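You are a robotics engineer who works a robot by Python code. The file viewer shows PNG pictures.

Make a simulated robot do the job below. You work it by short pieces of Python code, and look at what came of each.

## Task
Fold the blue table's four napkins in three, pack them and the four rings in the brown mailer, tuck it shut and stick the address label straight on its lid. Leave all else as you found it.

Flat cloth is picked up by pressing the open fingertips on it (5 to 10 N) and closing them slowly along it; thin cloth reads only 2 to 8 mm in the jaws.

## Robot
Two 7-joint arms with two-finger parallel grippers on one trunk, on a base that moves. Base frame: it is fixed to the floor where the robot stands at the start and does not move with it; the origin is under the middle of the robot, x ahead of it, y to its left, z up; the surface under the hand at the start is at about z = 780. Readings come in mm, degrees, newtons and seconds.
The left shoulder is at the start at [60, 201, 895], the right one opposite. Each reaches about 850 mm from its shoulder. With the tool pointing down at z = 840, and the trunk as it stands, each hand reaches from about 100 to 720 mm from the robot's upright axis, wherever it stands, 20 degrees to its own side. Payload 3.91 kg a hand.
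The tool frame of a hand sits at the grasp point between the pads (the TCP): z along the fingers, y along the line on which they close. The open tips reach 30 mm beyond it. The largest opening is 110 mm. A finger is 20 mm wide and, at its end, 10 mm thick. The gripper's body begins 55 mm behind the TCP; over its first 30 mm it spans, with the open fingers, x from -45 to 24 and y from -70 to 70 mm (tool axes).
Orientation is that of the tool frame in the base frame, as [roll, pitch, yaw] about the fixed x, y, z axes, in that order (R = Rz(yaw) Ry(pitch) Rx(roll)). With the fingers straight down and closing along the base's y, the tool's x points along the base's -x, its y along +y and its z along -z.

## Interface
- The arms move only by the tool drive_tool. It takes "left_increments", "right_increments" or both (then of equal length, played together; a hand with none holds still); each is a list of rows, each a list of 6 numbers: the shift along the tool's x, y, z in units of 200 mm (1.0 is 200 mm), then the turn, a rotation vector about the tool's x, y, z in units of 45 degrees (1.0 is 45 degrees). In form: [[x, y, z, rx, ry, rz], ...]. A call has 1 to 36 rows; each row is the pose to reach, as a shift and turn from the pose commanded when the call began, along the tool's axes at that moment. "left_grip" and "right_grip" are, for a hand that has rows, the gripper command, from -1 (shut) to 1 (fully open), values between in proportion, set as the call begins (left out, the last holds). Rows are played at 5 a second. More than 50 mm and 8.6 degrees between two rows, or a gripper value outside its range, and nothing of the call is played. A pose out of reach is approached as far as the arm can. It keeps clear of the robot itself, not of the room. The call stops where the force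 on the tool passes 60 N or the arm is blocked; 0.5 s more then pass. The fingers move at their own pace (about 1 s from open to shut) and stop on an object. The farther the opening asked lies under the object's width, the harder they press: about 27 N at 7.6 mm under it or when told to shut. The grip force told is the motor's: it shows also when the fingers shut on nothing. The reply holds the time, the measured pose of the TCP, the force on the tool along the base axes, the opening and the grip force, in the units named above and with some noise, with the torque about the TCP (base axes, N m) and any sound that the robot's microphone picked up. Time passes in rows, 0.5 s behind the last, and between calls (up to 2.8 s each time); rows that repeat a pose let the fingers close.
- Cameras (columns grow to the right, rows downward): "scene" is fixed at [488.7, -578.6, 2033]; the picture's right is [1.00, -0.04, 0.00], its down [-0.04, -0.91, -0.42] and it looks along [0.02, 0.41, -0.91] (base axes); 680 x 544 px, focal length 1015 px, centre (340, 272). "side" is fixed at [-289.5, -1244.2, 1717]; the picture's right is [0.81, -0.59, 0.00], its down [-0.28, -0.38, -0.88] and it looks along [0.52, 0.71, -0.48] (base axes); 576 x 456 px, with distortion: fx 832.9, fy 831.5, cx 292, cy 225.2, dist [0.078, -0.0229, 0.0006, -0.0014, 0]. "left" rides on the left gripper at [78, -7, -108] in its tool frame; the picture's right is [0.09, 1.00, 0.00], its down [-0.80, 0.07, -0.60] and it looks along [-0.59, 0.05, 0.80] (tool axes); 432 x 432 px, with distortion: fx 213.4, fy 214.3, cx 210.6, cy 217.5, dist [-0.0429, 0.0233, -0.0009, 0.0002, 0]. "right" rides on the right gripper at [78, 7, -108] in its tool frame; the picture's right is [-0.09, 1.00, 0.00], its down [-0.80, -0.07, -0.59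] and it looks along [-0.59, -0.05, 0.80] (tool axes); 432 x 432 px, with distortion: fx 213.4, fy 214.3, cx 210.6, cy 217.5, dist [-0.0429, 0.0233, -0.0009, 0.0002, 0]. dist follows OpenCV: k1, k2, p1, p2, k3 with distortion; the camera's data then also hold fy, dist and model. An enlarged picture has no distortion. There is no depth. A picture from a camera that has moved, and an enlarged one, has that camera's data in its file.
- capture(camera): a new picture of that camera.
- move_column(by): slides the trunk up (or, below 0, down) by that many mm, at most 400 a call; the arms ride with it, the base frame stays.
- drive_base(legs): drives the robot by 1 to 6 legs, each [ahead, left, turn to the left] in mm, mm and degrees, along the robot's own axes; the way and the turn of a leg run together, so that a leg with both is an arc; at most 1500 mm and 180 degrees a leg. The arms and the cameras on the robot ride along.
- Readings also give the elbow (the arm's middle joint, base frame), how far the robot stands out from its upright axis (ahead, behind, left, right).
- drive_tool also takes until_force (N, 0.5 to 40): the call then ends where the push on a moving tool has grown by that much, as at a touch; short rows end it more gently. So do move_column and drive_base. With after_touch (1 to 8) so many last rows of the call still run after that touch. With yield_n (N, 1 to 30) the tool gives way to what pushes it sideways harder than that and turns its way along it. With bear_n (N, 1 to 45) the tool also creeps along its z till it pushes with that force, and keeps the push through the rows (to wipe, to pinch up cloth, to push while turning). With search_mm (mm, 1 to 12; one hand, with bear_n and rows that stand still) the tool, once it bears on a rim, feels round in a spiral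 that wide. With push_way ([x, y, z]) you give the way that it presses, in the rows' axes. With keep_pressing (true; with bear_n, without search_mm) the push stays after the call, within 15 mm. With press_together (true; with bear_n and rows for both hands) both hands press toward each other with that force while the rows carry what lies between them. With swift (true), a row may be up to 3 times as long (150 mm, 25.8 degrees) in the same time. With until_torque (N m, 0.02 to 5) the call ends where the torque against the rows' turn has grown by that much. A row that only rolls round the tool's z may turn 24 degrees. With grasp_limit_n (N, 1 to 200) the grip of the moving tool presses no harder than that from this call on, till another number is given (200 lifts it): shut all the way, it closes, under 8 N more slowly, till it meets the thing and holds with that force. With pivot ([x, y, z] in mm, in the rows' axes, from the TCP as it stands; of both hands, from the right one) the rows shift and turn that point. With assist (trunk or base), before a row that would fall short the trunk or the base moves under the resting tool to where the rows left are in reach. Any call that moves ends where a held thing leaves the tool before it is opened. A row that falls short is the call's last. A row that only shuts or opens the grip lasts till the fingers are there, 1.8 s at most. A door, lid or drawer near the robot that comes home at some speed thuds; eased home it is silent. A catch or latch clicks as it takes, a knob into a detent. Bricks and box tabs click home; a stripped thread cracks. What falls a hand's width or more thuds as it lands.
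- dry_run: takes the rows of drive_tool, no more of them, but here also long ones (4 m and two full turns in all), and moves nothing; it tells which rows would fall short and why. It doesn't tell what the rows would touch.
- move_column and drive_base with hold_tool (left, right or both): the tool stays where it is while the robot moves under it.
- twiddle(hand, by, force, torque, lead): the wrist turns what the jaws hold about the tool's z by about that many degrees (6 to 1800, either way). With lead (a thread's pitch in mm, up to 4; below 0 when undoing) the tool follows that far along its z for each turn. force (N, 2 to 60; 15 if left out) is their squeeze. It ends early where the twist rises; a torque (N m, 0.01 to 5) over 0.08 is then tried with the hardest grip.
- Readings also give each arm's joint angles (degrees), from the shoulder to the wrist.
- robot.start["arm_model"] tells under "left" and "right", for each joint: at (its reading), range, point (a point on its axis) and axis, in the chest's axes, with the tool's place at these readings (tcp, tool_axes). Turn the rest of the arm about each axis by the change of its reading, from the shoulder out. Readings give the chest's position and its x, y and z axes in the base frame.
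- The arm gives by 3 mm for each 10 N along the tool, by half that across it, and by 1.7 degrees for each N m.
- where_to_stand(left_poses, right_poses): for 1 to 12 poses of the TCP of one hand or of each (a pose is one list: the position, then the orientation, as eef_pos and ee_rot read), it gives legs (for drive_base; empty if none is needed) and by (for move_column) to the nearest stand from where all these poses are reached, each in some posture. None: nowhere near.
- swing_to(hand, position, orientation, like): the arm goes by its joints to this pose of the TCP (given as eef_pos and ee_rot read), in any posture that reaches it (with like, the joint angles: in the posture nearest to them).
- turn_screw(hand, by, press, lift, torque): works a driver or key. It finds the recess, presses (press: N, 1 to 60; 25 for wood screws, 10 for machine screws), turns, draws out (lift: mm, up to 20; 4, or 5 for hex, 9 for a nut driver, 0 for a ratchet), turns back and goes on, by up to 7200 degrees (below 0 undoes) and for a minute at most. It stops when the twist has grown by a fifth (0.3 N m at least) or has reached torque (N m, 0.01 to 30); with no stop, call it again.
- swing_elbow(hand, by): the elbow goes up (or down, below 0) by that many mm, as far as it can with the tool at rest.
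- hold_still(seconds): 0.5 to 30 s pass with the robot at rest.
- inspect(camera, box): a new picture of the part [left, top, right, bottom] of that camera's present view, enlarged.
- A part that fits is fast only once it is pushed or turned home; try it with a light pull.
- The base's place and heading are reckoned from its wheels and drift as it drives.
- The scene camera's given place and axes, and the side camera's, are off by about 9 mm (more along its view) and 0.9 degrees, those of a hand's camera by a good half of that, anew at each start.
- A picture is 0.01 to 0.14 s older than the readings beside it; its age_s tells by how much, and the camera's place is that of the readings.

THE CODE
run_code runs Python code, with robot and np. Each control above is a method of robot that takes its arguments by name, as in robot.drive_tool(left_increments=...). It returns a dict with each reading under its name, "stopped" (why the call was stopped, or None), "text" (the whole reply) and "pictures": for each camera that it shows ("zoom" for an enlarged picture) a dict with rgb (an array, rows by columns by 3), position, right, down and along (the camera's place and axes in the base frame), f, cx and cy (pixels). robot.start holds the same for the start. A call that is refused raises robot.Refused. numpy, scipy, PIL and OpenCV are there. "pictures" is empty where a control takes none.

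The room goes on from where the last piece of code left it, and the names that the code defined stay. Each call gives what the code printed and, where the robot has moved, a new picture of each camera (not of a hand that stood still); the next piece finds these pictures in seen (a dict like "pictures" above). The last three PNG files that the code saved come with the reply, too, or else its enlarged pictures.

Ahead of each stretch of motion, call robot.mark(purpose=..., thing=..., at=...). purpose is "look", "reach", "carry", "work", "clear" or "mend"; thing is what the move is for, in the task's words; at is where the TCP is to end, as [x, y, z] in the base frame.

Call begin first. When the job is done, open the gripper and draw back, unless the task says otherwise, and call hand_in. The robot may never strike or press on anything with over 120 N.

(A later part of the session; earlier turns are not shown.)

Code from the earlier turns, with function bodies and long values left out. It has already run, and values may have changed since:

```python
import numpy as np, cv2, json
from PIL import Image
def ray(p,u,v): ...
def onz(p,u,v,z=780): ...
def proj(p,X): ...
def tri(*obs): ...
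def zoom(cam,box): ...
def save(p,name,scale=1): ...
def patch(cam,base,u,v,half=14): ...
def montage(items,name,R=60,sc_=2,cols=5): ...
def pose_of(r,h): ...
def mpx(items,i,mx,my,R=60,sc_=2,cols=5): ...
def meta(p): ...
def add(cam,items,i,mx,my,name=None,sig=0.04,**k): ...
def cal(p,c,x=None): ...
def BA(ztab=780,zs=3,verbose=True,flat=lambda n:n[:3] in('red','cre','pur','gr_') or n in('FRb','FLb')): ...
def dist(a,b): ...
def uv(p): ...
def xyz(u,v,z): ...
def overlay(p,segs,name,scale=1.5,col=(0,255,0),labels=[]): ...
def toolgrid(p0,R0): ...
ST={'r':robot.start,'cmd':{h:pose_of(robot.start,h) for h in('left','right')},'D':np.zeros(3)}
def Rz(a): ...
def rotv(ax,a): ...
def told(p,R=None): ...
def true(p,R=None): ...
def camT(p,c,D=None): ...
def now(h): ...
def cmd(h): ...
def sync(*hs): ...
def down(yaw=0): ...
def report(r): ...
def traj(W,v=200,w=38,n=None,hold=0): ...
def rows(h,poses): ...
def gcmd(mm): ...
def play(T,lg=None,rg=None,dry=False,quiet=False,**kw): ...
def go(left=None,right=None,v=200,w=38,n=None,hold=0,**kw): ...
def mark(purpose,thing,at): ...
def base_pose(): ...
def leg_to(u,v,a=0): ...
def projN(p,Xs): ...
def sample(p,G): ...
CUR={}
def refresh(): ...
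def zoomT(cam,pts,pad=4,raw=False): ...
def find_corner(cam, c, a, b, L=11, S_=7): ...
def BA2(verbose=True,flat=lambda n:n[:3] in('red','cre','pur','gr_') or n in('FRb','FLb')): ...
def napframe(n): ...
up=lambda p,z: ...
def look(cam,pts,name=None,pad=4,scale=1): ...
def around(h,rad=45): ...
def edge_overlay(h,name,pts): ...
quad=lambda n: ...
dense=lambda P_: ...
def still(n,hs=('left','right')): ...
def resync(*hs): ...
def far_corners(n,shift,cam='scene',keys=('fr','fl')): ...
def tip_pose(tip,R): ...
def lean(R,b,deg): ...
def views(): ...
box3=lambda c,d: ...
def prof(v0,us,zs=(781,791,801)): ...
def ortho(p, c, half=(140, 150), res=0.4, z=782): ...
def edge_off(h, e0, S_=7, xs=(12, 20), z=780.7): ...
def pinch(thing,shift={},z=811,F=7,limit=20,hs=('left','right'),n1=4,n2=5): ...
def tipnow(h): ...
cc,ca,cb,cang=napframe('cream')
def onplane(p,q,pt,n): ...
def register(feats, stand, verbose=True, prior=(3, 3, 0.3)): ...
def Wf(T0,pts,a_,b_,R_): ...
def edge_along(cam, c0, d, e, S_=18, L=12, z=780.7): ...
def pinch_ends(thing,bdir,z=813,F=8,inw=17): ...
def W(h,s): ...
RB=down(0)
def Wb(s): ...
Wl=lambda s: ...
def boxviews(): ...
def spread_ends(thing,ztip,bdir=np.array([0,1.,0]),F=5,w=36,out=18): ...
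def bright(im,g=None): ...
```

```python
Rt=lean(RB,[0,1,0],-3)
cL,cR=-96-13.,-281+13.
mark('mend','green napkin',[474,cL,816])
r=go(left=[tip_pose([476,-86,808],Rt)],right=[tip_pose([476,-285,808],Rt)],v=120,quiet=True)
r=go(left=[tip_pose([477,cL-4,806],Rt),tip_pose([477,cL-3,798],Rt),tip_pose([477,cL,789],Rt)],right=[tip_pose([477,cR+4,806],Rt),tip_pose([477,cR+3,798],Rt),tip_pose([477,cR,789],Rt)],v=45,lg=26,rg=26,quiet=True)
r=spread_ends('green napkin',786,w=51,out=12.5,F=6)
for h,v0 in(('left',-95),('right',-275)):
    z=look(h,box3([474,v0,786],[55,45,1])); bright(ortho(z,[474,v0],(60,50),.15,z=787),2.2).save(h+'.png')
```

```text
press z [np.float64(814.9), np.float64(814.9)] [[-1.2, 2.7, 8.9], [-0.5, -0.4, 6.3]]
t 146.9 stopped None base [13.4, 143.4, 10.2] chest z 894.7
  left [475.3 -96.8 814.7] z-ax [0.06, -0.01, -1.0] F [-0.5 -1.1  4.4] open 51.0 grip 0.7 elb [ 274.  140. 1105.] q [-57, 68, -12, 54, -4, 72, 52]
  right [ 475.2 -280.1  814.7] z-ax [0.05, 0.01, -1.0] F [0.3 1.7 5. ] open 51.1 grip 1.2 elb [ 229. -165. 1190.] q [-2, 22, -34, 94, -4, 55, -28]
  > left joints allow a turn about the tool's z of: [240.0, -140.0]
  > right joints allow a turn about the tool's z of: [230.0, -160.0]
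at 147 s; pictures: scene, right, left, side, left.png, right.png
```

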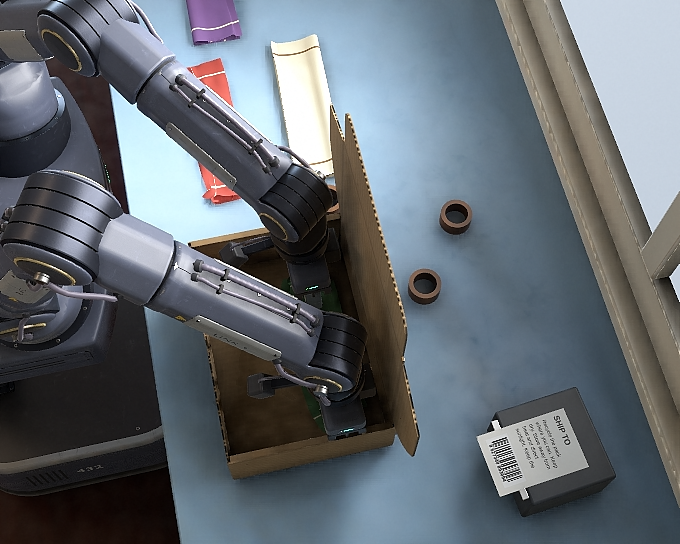

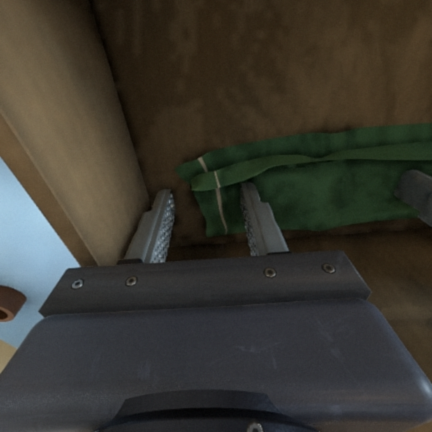

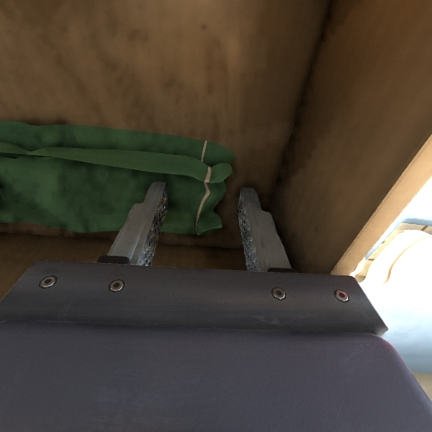

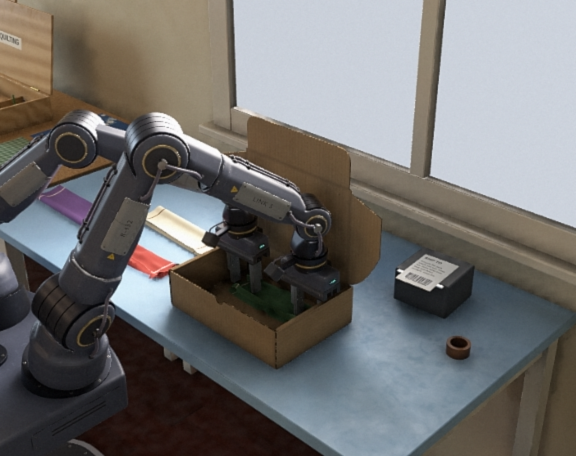

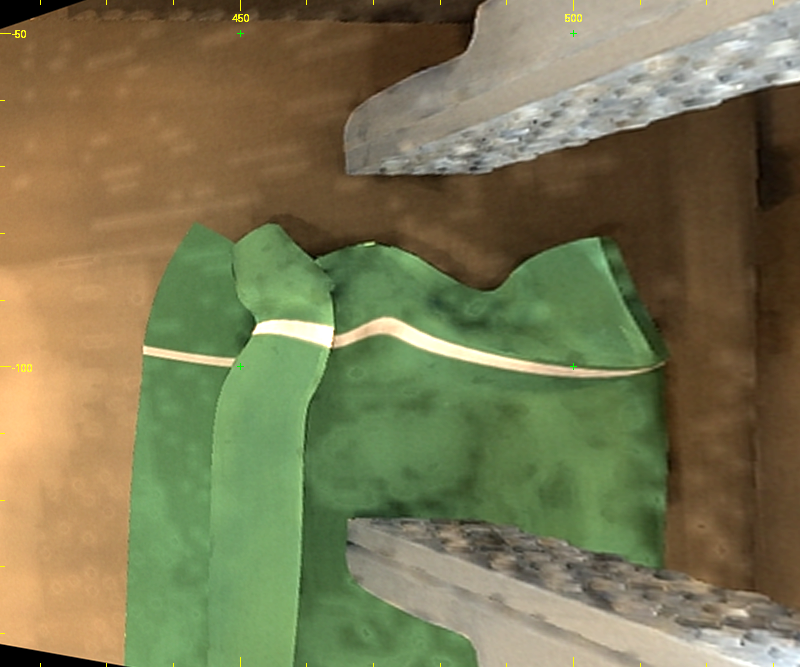

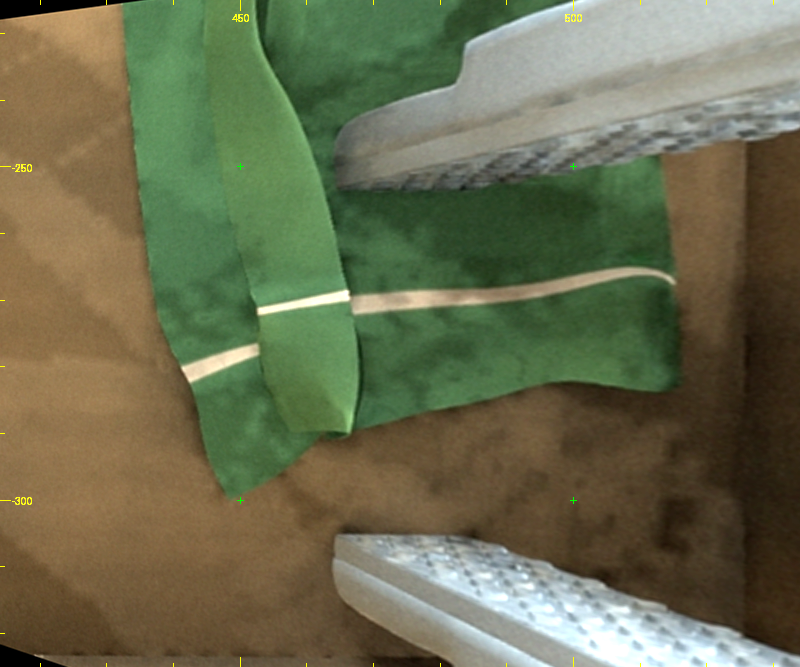

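```python
mark('mend','green napkin',[474,-70,816])
r=go(left=[tip_pose([477,-96,806],Rt)],right=[tip_pose([477,-280,806],Rt)],v=120,quiet=True)
r=go(left=[tip_pose([477,-92,806],Rt),tip_pose([477,-91,800],Rt),tip_pose([477,-90,789],Rt)],right=[tip_pose([477,-278,806],Rt),tip_pose([477,-278,800],Rt),tip_pose([477,-279,789],Rt)],v=25,lg=0,rg=0,quiet=True)
T={h:[tip_pose(up(tipnow(h),zz),cmd(h)[1]) for zz in [787,786,786,786]] for h in('left','right')}
play(T,bear_n=5,quiet=True); resync()
T={h:[(cmd(h)[0]+np.array([0,s*d,0]),cmd(h)[1]) for d in(4,8,12,16,19,20)] for h,s in(('left',1),('right',-1))}
r=play(T,bear_n=5); resync()
for h,v0 in(('left',-95),('right',-275)):
    z=look(h,box3([474,v0,786],[55,45,1])); bright(ortho(z,[474,v0],(60,50),.15,z=787),2.2).save(h+'.png')
```

```text
t 152.9 stopped None base [13.4, 143.4, 10.2] chest z 894.8
  left [475.2 -70.4 814.8] z-ax [0.05, -0.01, -1.0] F [ 0.8 -3.7  5.7] open 0.0 grip 21.3 elb [ 272.  157. 1121.] q [-56, 64, -12, 61, -4, 69, 50]
  right [ 475.6 -298.   814.9] z-ax [0.06, 0.01, -1.0] F [0.1 3.3 5. ] open 0.0 grip 21.2 elb [ 232. -170. 1187.] q [1, 23, -34, 92, -3, 55, -30]
  > left joints allow a turn about the tool's z of: [250.0, -140.0]
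  > right joints allow a turn about the tool's z of: [230.0, -160.0]
at 153 s; pictures: scene, right, left, side, left.png, right.png
```

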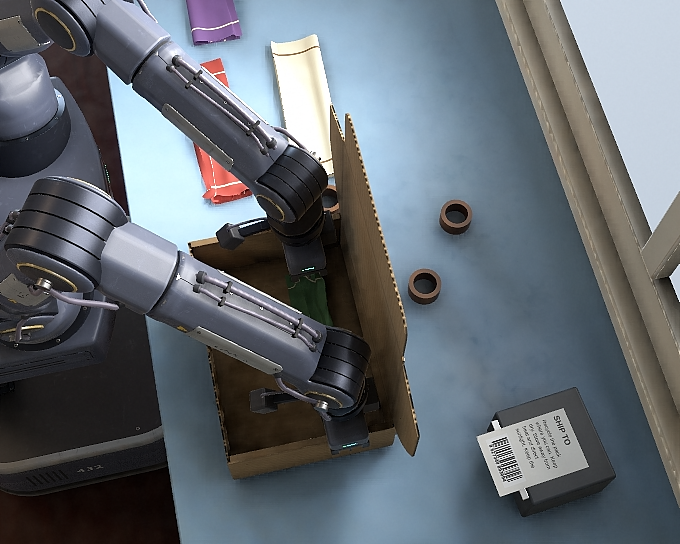

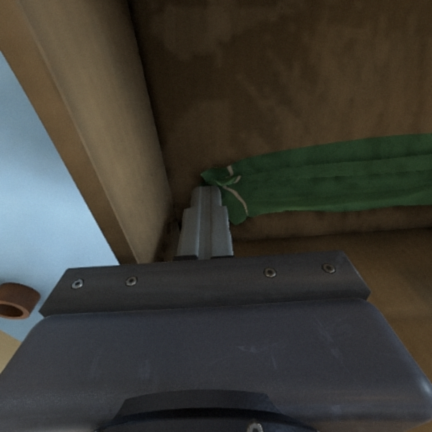

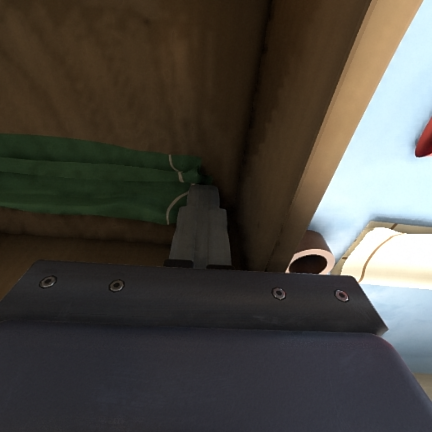

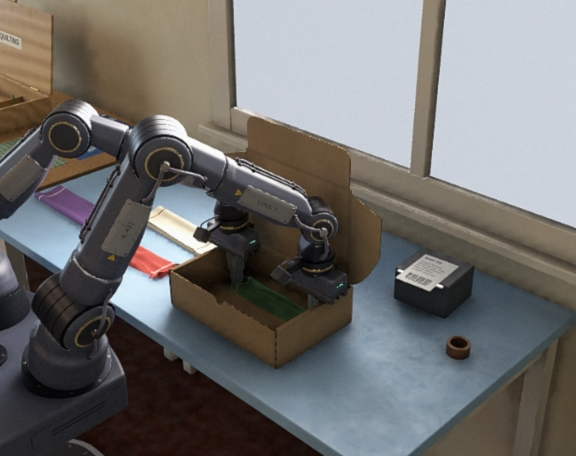

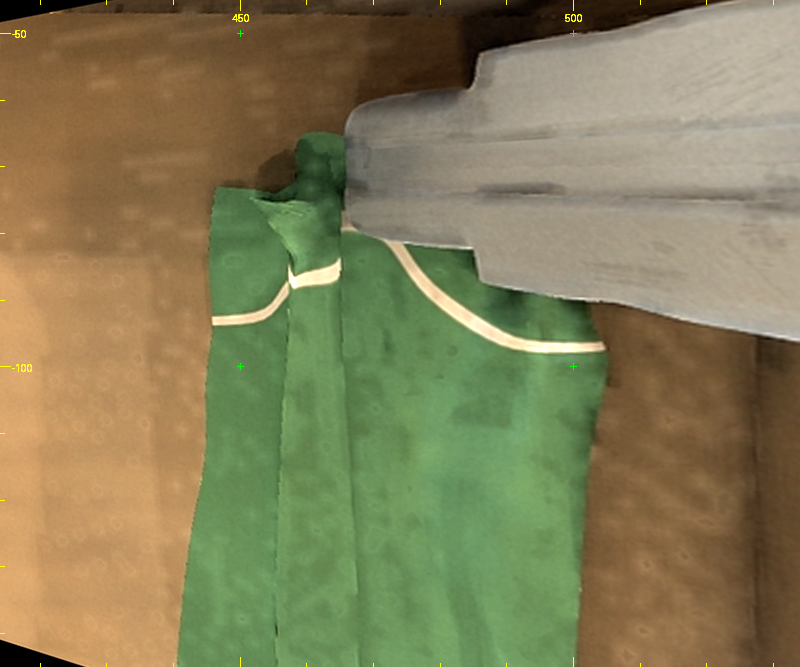

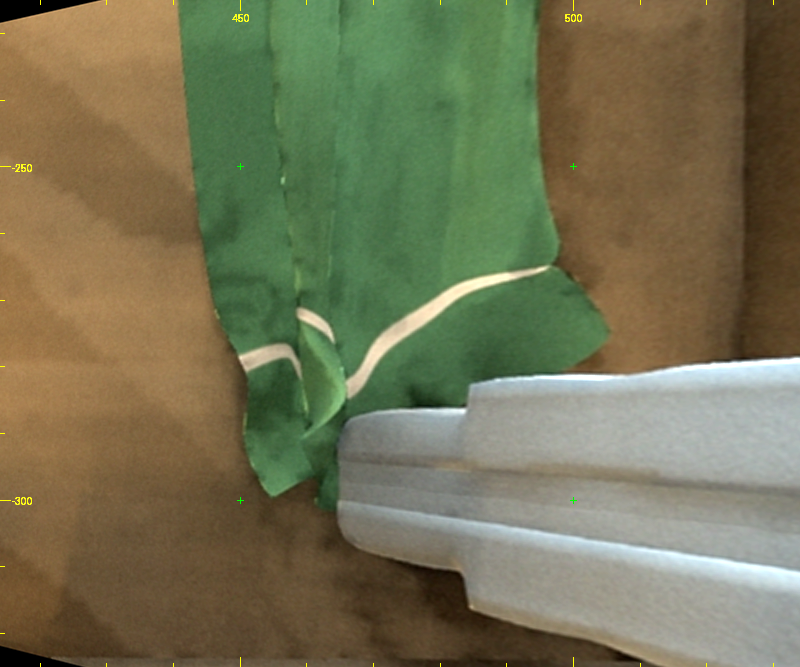

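```python
mark('clear','green napkin',[420,-60,930])
r=go(left=[tip_pose([476,-73,800],Rt),tip_pose([455,-72,860],Rt),tip_pose([410,-20,905],RB)],right=[tip_pose([476,-295,800],Rt),tip_pose([455,-285,860],Rt),tip_pose([400,-215,905],RB)],v=140,lg=30,rg=30)
for h in('left','right'):
    z=look(h,box3([474,-185,786],[55,130,1])); bright(ortho(z,[470,-185],(70,150),.3,z=787),2.0).save(h+'.png')
z=look('scene',box3([474,-185,786],[55,140,1])); bright(ortho(z,[470,-185],(70,150),.3,z=787),2.0).save('scene.png')
```

```text
t 155.2 stopped None base [13.4, 143.4, 10.2] chest z 894.7
  left [410.5 -19.6 933. ] z-ax [0.0, 0.0, -1.0] F [ 0.2  0.2 -0.4] open 30.0 grip 0.1 elb [ 220.  224. 1189.] q [-61, 46, -12, 70, -4, 81, 52]
  right [ 399.4 -217.   934.9] z-ax [0.0, 0.0, -1.0] F [ 0.2 -0.  -0.2] open 30.0 grip 0.0 elb [  96. -178. 1212.] q [-17, -1, -28, 101, -21, 77, -7]
  > left joints allow a turn about the tool's z of: [250.0, -150.0]
  > right joints allow a turn about the tool's z of: [180.0, -160.0]
at 155 s; pictures: scene, right, left, side, left.png, right.png, scene.png
```

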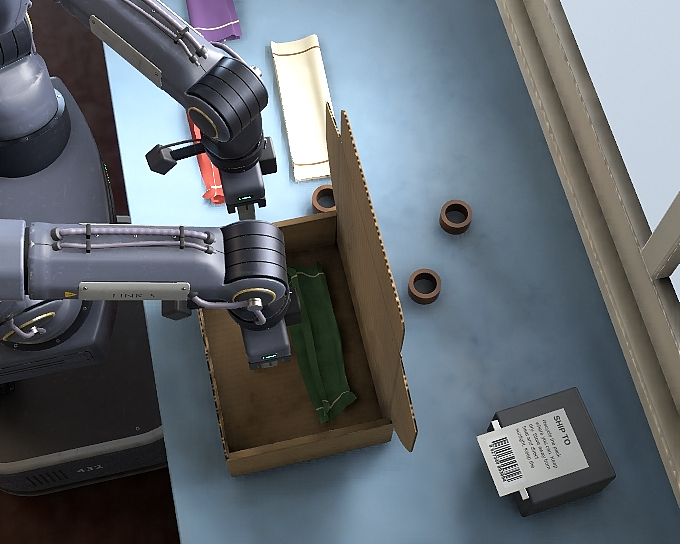

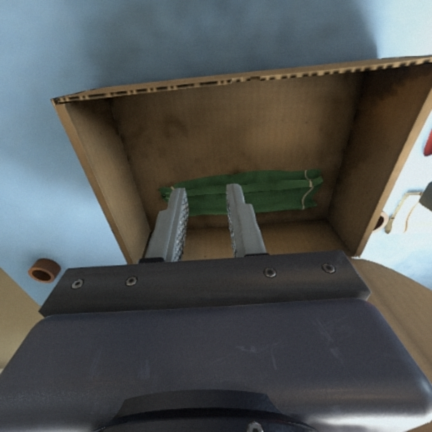

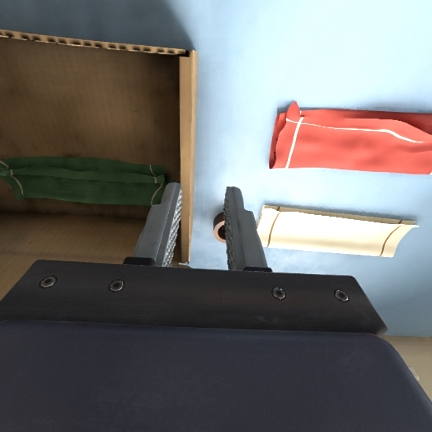

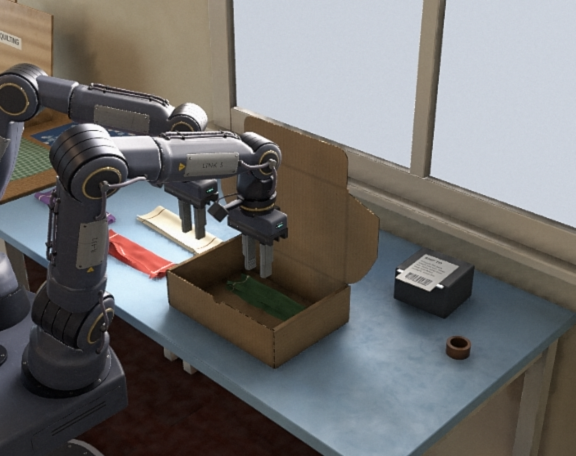

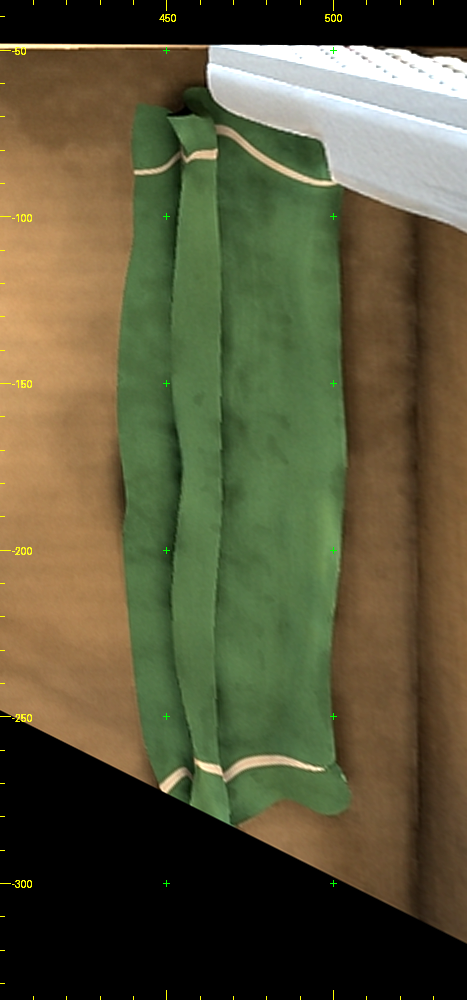

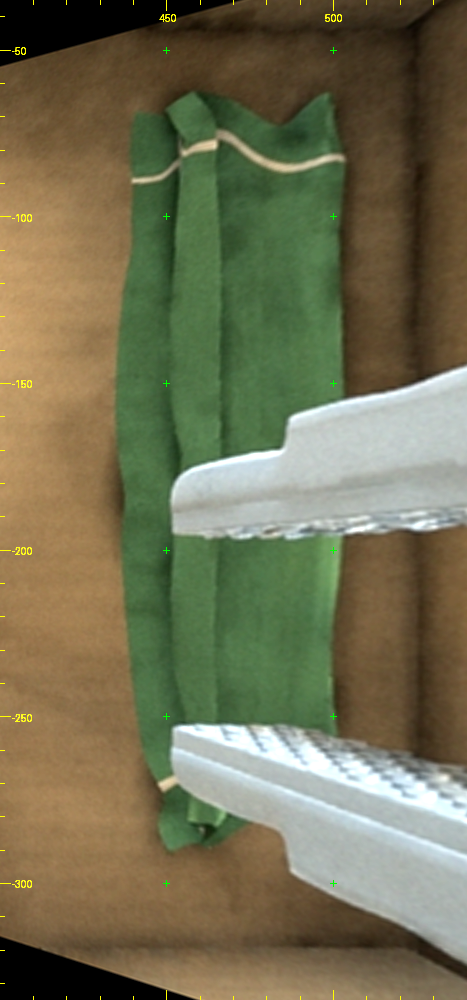

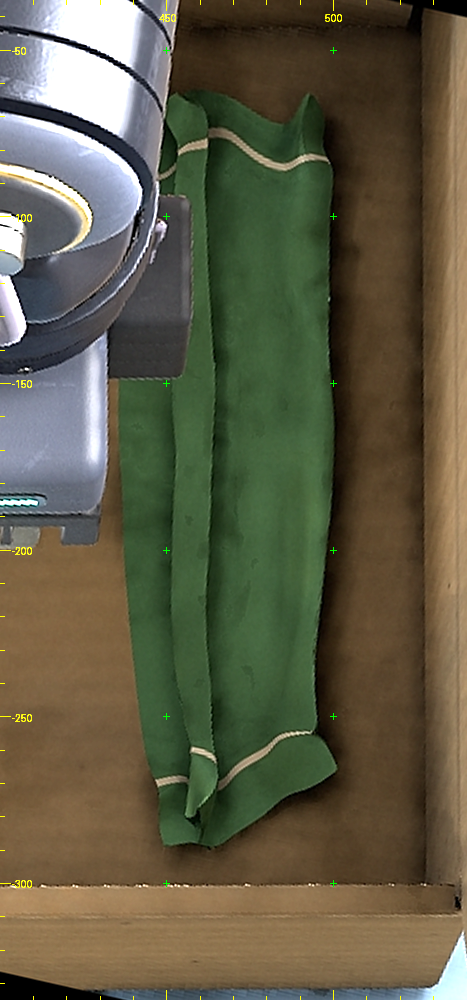

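```python
refresh()
items=[]
for cam,n,pt in[('scene','FRt',[323,-329,863.5]),('scene','BRt',[527,-329,863.5]),('scene','BLt',[526,-31,863.5]),('side','FRt',[323,-329,863.5]),('side','FLt',[322,-32,863.5]),('side','BRt',[527,-329,863.5]),('left','FLt',[322,-32,863.5]),('left','BLt',[526,-31,863.5]),('right','FRt',[323,-329,863.5]),('right','BLt',[526,-31,863.5])]:
    p=zoomT(cam,box3(pt,[14,14,3])); items.append((cam+' '+n,p,proj(p,pt)))
montage(items,'m1.png')
p0,R0=now('right'); z=zoomT('side',box3(p0+[0,0,80],[60,80,60]))
T=lambda x,y,zz:p0+R0@np.array([x,y,zz])
overlay(z,[[T(24,y,-55),T(24,y,-110)] for y in(-70,-60,-50,50,60,70)]+[[T(24,-70,-55),T(24,70,-55)],[T(24,-60,-55),T(-45,-60,-55)]],'o1.png',1.6)
```

```text
at 155 s; pictures: m1.png, o1.png
```

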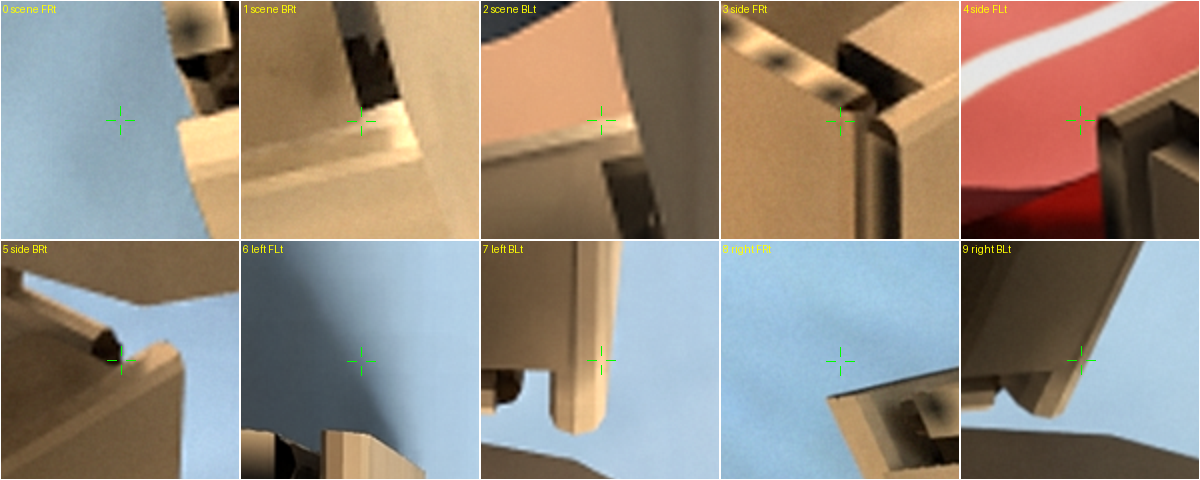

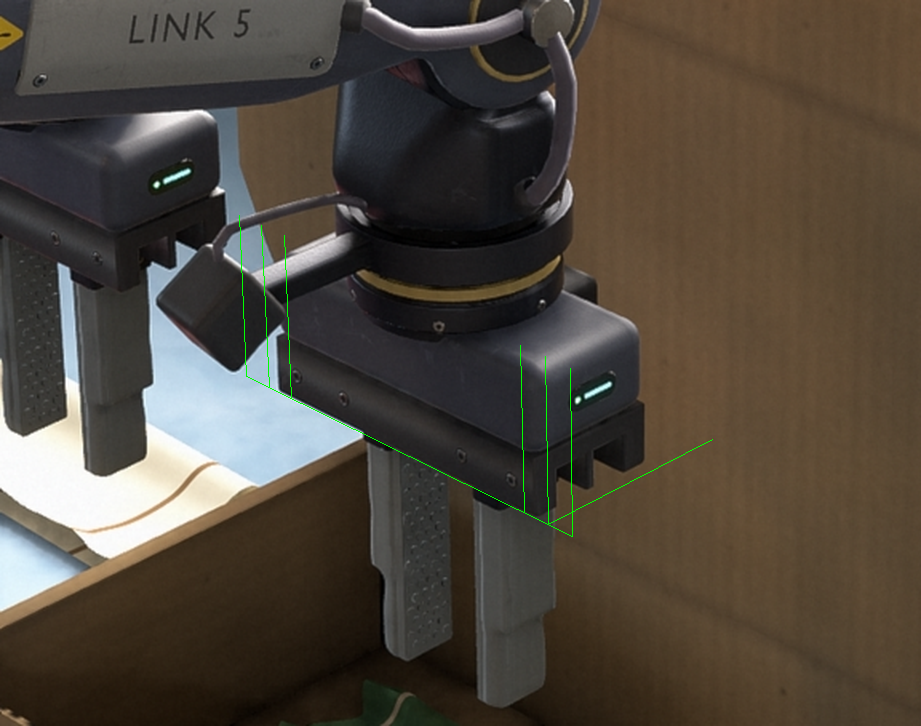

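```python
for i,m in enumerate([(177,126),(418,140),(634,115),(880,122),(1100,118),(176,352),(360,433),(598,430),(827,397),(1055,416)]):
    p,q=mpx(items,i,*m); print(items[i][0],onz(p,*q,863.5))
```

```text
scene FRt [ 325.2 -329.8  863.5]
scene BRt [ 529.2 -330.3  863.5]
scene BLt [527.4 -31.1 863.5]
side FRt [ 324.6 -330.5  863.5]
side FLt [323.1 -32.6 863.5]
side BRt [ 530.1 -330.7  863.5]
left FLt [325.  -32.  863.5]
left BLt [530.9 -31.1 863.5]
right FRt [ 324.7 -330.8  863.5]
right BLt [531.1 -30.8 863.5]
at 155 s; pictures: none, as the robot has not moved
```

```python
BV=-181.; RX=down(-90)
WL=[tip_pose([425,-60,885],down(-55)),tip_pose([455,-92,830],RX),tip_pose([465,-92,792],RX)]
WR=[tip_pose([420,-245,885],down(-55)),tip_pose([455,-256,830],RX),tip_pose([465.5,-256,792],RX)]
go(left=WL,right=WR,v=130,dry=True)
mark('mend','green napkin',WL[-1][0])
r=go(left=WL,right=WR,v=130,lg=30,rg=25)
def widen(hs,ztip,w0,dw,F=4):
    T={h:[tip_pose(up(tipnow(h),zz),cmd(h)[1]) for zz in [ztip+2,ztip,ztip,ztip]] for h in hs}
    play(T,bear_n=F,quiet=True); resync(*hs)
    T={h:[(cmd(h)[0]+np.array([-d*dw/2,0,0]),cmd(h)[1]) for d in(.7,1,1)] for h in hs}
    r=play(T,lg=w0.get('left',0)+dw,rg=w0.get('right',0)+dw,bear_n=F); resync(*hs)
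widen(('left','right'),785.5,{'left':30,'right':25},12)
z=look('right',box3([465,-185,786],[55,70,1])); bright(ortho(z,[465,-215],(70,90),.25,z=787),2.0).save('right.png')
z=look('left',box3([465,-75,786],[55,30,1])); bright(ortho(z,[465,-85],(70,50),.25,z=787),2.0).save('left.png')
```

```text
19 rows: every row is in reach
t 159.4 stopped None base [13.3, 143.4, 10.2] chest z 895.3
  left [465.5 -89.9 819.3] z-ax [-0.0, -0.0, -1.0] F [ 0.2  0.4 -0.8] open 30.0 grip 0.0 elb [ 309.  172. 1101.] q [-48, 66, 7, 55, -19, 76, -31]
  right [ 465.  -257.   821.2] z-ax [0.0, 0.0, -1.0] F [0.2 0.2 0. ] open 25.1 grip 0.1 elb [ 223. -152. 1198.] q [-8, 21, -38, 97, -6, 57, 67]
  > left joints allow a turn about the tool's z of: [150.0, -230.0]
  > right joints allow a turn about the tool's z of: [140.0, -250.0]
t 161.4 stopped None base [13.4, 143.4, 10.2] chest z 895.2
  left [460.8 -90.4 814.5] z-ax [0.01, -0.0, -1.0] F [ 1.  -0.1  2.9] open 42.0 grip 0.6 elb [ 307.  172. 1104.] q [-48, 66, 7, 57, -19, 74, -30]
  right [ 459.8 -257.   814.8] z-ax [0.0, 0.0, -1.0] F [1.2 0.4 3.2] open 37.0 grip 0.9 elb [ 222. -153. 1198.] q [-8, 21, -38, 98, -6, 56, 66]
  > left joints allow a turn about the tool's z of: [150.0, -230.0]
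  > right joints allow a turn about the tool's z of: [140.0, -260.0]
at 161 s; pictures: scene, right, left, side, right.png, left.png
```

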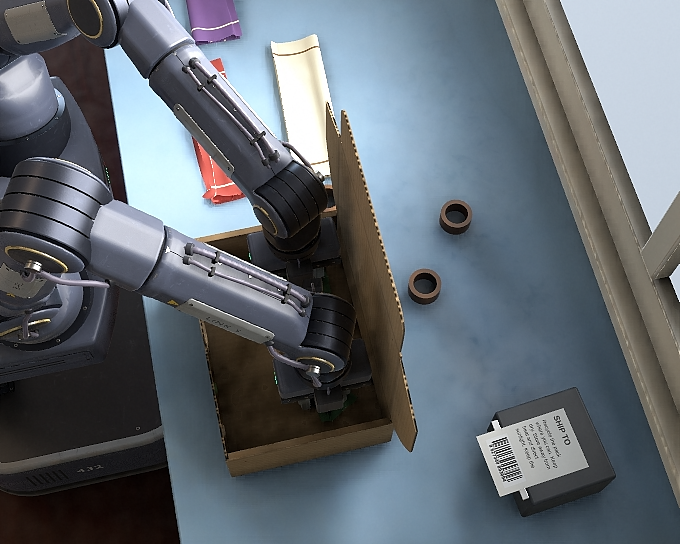

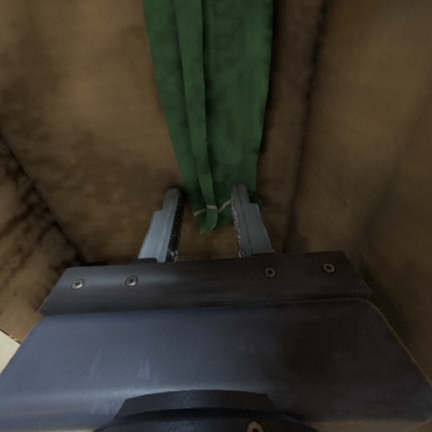

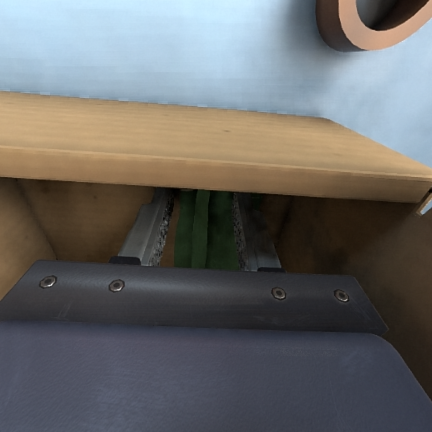

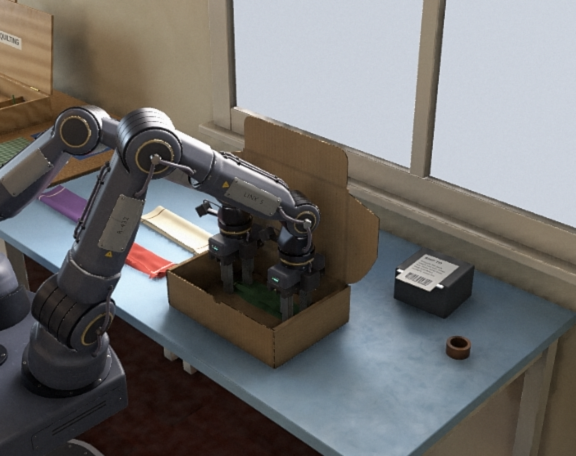

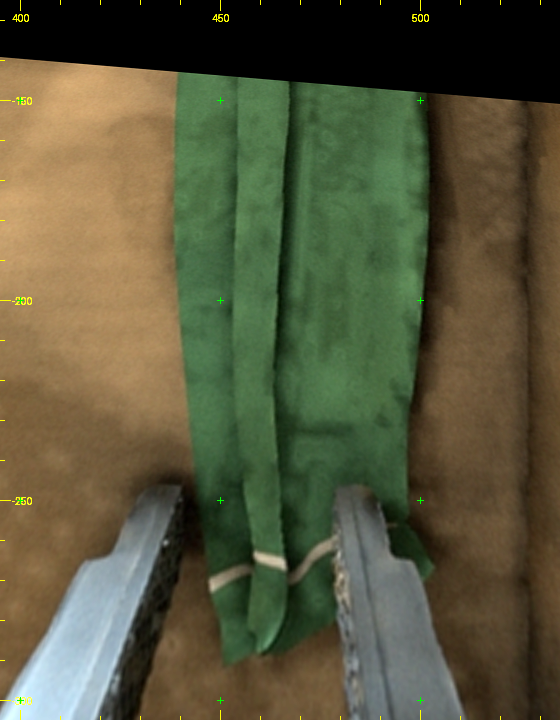

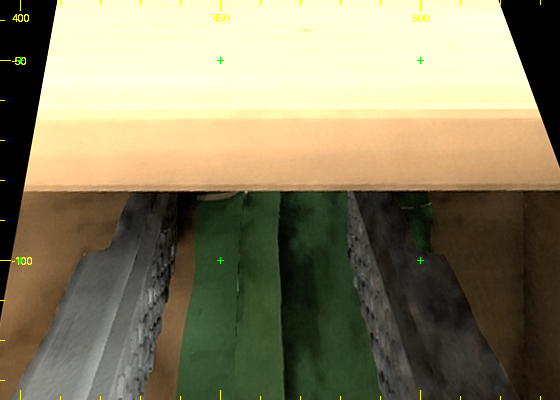

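```python
Rc=down(cang-90); Rct=lean(Rc,cb,-32)
rim=lambda v:np.array([489.5+(v-65)*.0375,v,0])
KL,KR=rim(283.),rim(97.)
mark('reach','cream napkin',up(KL-40*ca,850))
WL=[tip_pose([452,-85,850],RX),tip_pose([435,-30,895],RX),tip_pose([440,200,885],lean(Rc,cb,-15)),tip_pose(up(KL-18*ca,828),Rct)]
WR=[tip_pose([452,-255,850],RX),tip_pose([432,-205,895],RX),tip_pose([436,15,890],lean(Rc,cb,-15)),tip_pose(up(KR-18*ca,828),Rct)]
go(left=WL,right=WR,v=200,dry=True)
r=go(left=WL,right=WR,v=200,lg=22,rg=22)
pl=look('left',box3([510,312,788],[28,6,10]),'left.png',scale=1.8); ps=look('scene',box3([510,312,788],[28,6,10]),'scene.png'); pr=look('right',box3([505,130,788],[30,60,10]),'right.png',scale=1.5)
```

```text
14 rows: every row is in reach
t 165.2 stopped None base [13.3, 143.4, 10.2] chest z 895.3
  left [462.8 283.6 852.6] z-ax [0.53, -0.02, -0.85] F [-0.1  0.1 -0.2] open 22.5 grip 0.0 elb [ 153.  432. 1218.] q [-28, 10, -7, 127, -58, 30, -28]
  right [456.9  98.3 853.4] z-ax [0.53, -0.02, -0.85] F [0.9 0.3 0.4] open 23.0 grip 0.1 elb [ 172.  -63. 1226.] q [-58, 23, -22, 121, -52, 34, 168]
  > left joints allow a turn about the tool's z of: [140.0, -320.0]
  > right joints allow a turn about the tool's z of: [70.0, -350.0]
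at 165 s; pictures: scene, right, left, side, left.png, scene.png, right.png
```

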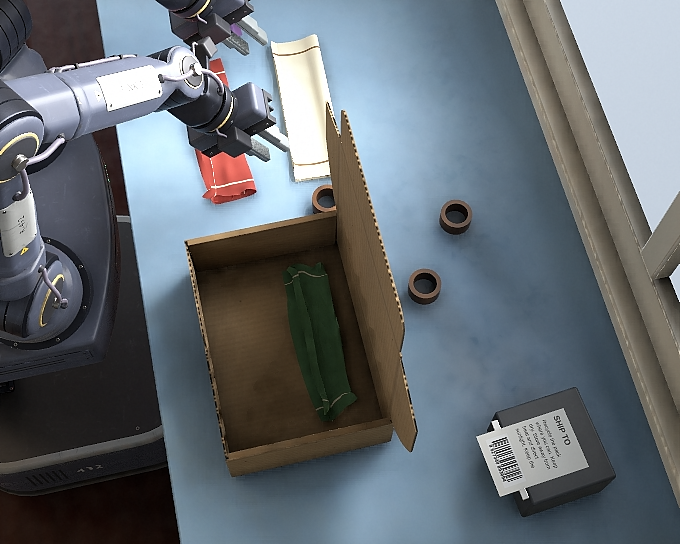

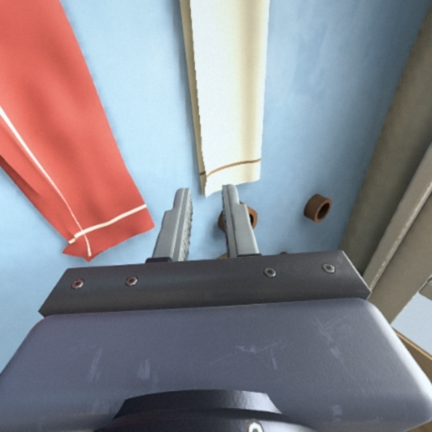

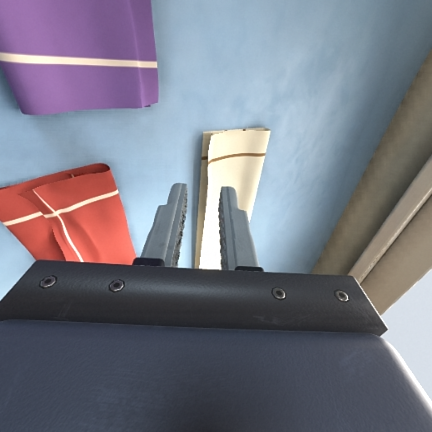

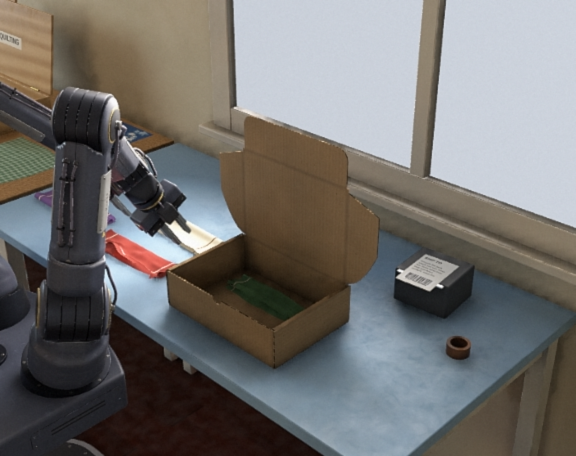

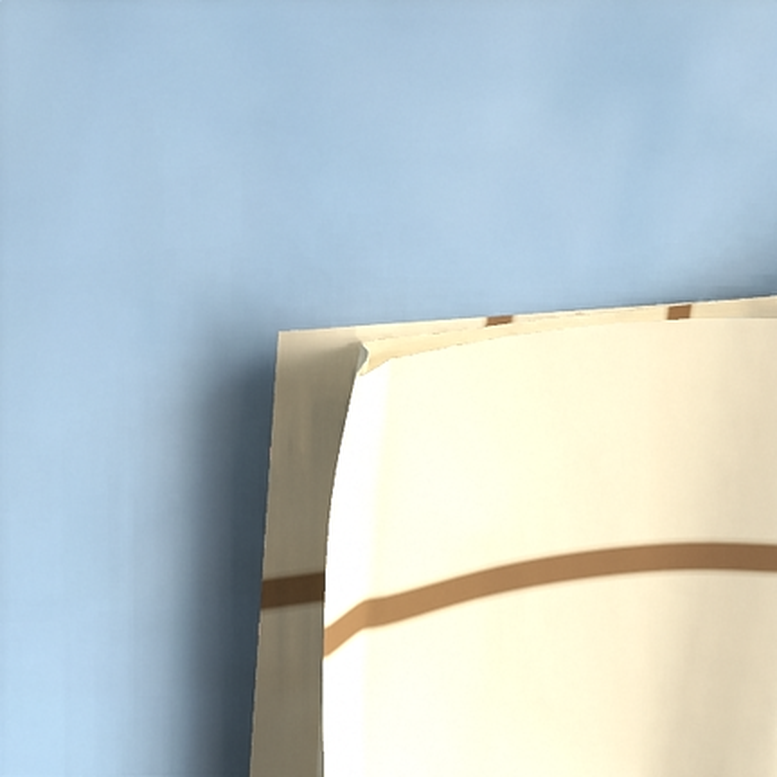

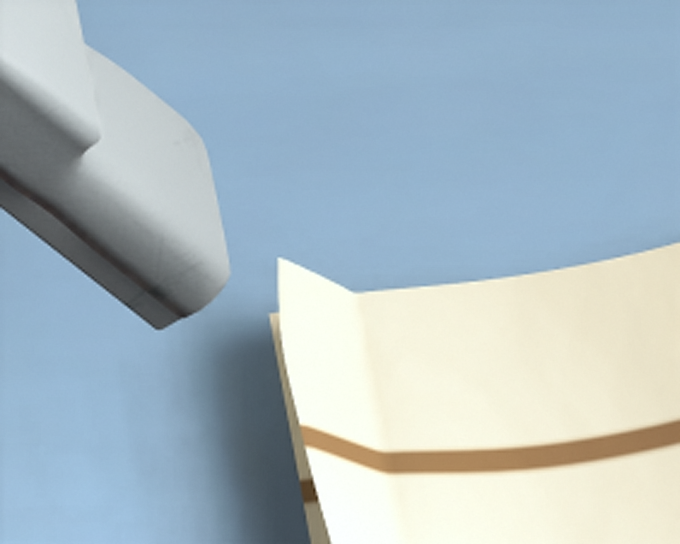

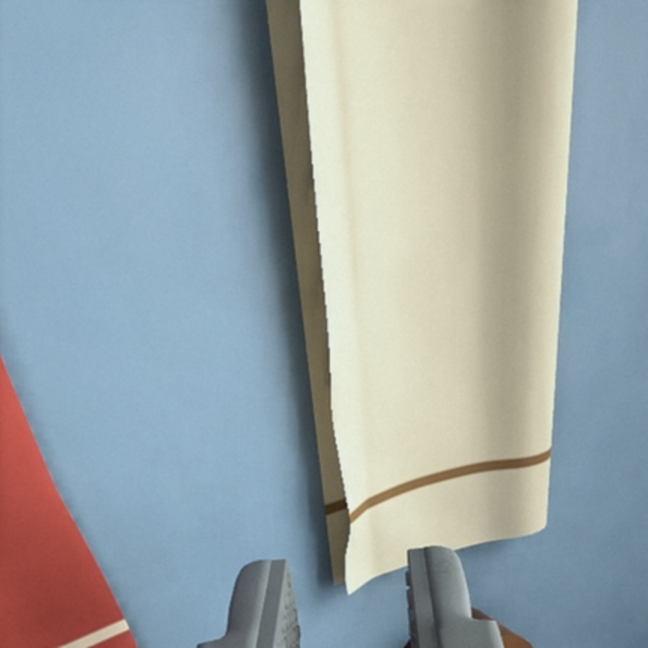

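```python
print('rim at left stripe',tri((pl,325/1.8,643/1.8),(ps,303,435)),'kink',tri((pl,365/1.8,614/1.8),(ps,388,462)),'A edge',tri((pl,261/1.8,595/1.8),(ps,303,492)))
ps2=look('scene',box3([505,85,788],[28,10,10]),'scene.png'); pr2=look('right',box3([505,90,788],[24,10,8]),'right.png',scale=1.5)
```

```text
rim at left stripe (array([502. , 290.5, 790.9]), [0.3, 0.3]) kink (array([510.4, 289.5, 784.9]), [0.0, 0.0]) A edge (array([501.5, 291.1, 780.4]), [0.2, 0.2])
at 165 s; pictures: scene.png, right.png
```

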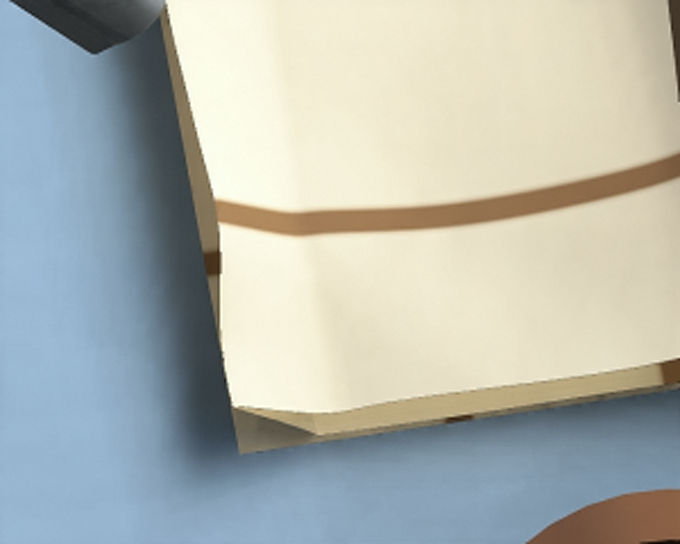

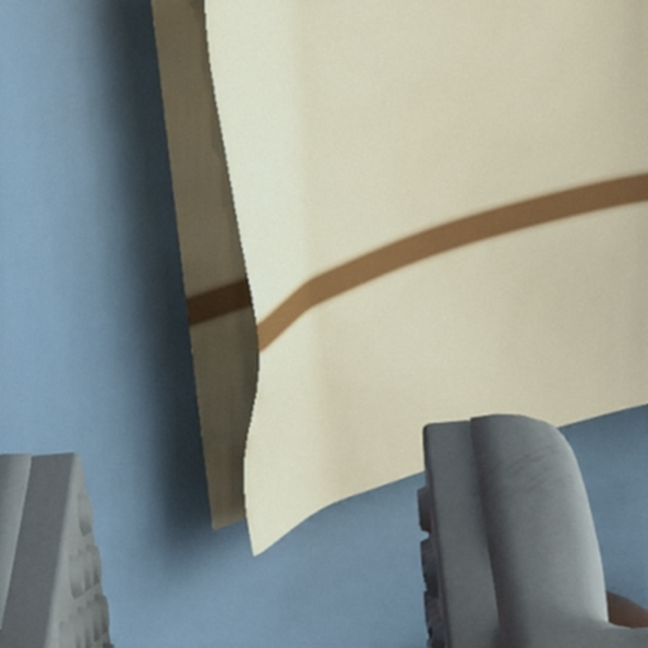

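```python
print(now('left'),now('right'))
print(tri((ps2,218,211),(pr2,260/1.5,338/1.5)))
print(tri((ps2,298,224),(pr2,308/1.5,294/1.5)))
print(tri((ps2,206,263),(pr2,189/1.5,312/1.5)))
```

```text
(array([462.8, 283.6, 852.6]), array([[ 0. ,  0.8,  0.5],
       [ 1. , -0. , -0. ],
       [-0. ,  0.5, -0.8]])) (array([456.9,  98.3, 853.4]), array([[ 0. ,  0.8,  0.5],
       [ 1. , -0. , -0. ],
       [ 0. ,  0.5, -0.8]]))
(array([494. ,  93. , 791.4]), [0.7, 0.7])
(array([502.4,  92.5, 786.5]), [0.7, 0.7])
(array([492.3,  92.8, 781.6]), [0.7, 0.7])
at 165 s; pictures: none, as the robot has not moved
```

```python
refresh()
save(CUR['scene'],'scene.png',1.6)
look('left',around('left',100),'left.png',scale=1.5); look('right',around('right',100),'right.png',scale=1.5)
print(tipnow('left'),tipnow('right'))
```

```text
[479.7 283.7 828. ] [472.7  97.7 828. ]
at 165 s; pictures: scene.png, left.png, right.png
```

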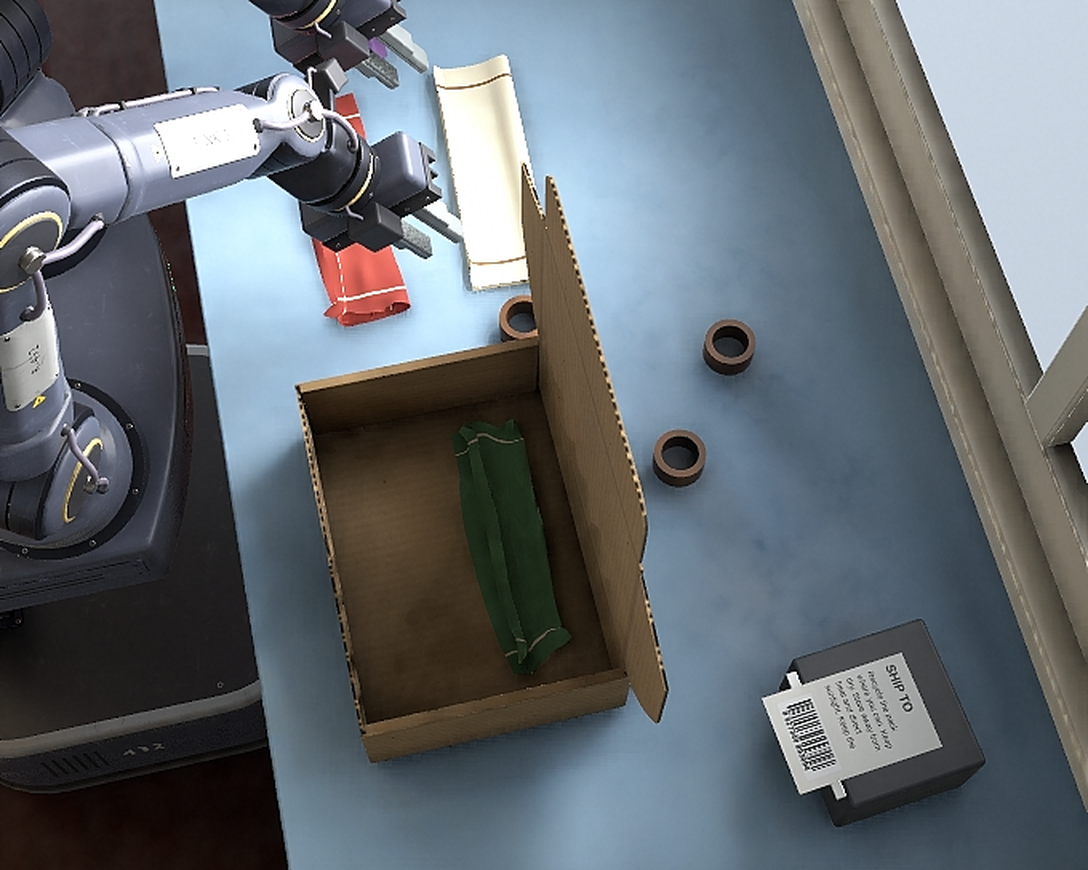

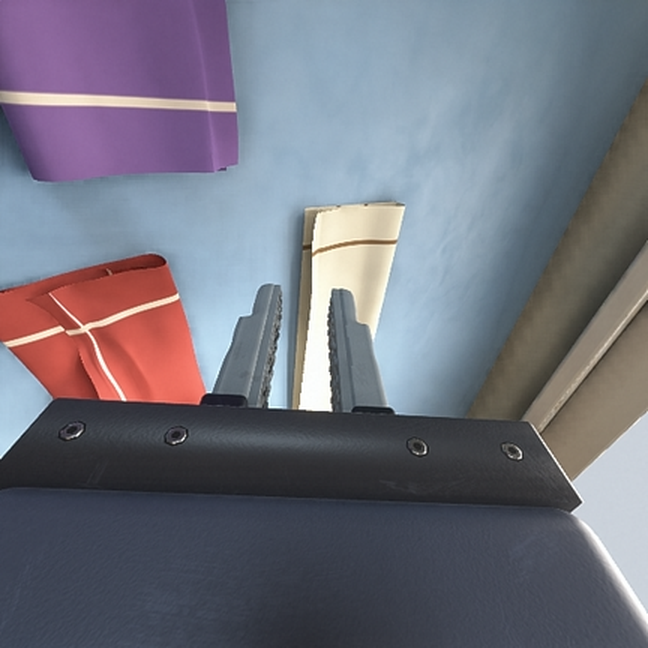

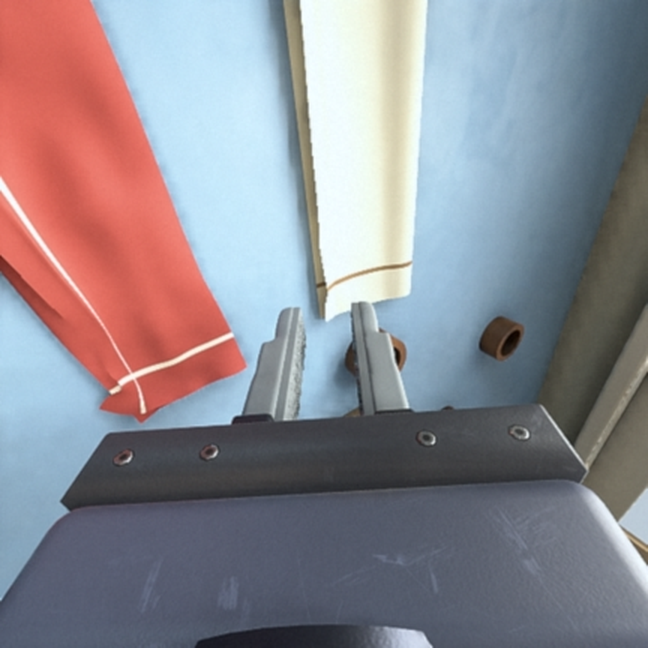

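```python
K={'left':np.array([510.2,283.7,0.]),'right':np.array([502.6,97.7,0.])}
Rg=lean(Rc,cb,-24)
print(Rct[:,2],Rg[:,2],ca,cb)
def P_(h,a,z,t): return tip_pose(K[h]+a*ca+[0,0,z],lean(Rc,cb,-t))
mark('reach','cream napkin',P_('left',1.5,789,24)[0])
r=go(**{h:[P_(h,-7,805,27),P_(h,0.5,789,24)] for h in K},v=70,lg=24,rg=24)
look('left',around('left',50),'left.png',scale=1.5); look('right',around('right',50),'right.png',scale=1.5)
```

```text
[ 0.5 -0.  -0.8] [ 0.4 -0.  -0.9] [ 1. -0.  0.] [0. 1. 0.]
t 166.9 stopped None base [13.3, 143.4, 10.2] chest z 895.4
  left [497.  283.7 816.3] z-ax [0.41, -0.01, -0.91] F [-0.6 -0.4  1.4] open 22.5 grip 0.1 elb [ 211.  413. 1208.] q [-21, 20, -5, 119, -48, 30, -41]
  right [490.4  97.5 816.4] z-ax [0.41, -0.02, -0.91] F [1.6 0.5 1.9] open 22.7 grip 0.1 elb [ 223.  -45. 1211.] q [-46, 31, -17, 113, -41, 33, 153]
  > left joints allow a turn about the tool's z of: [140.0, -310.0]
  > right joints allow a turn about the tool's z of: [110.0, -350.0]
at 167 s; pictures: scene, right, left, side, left.png, right.png
```

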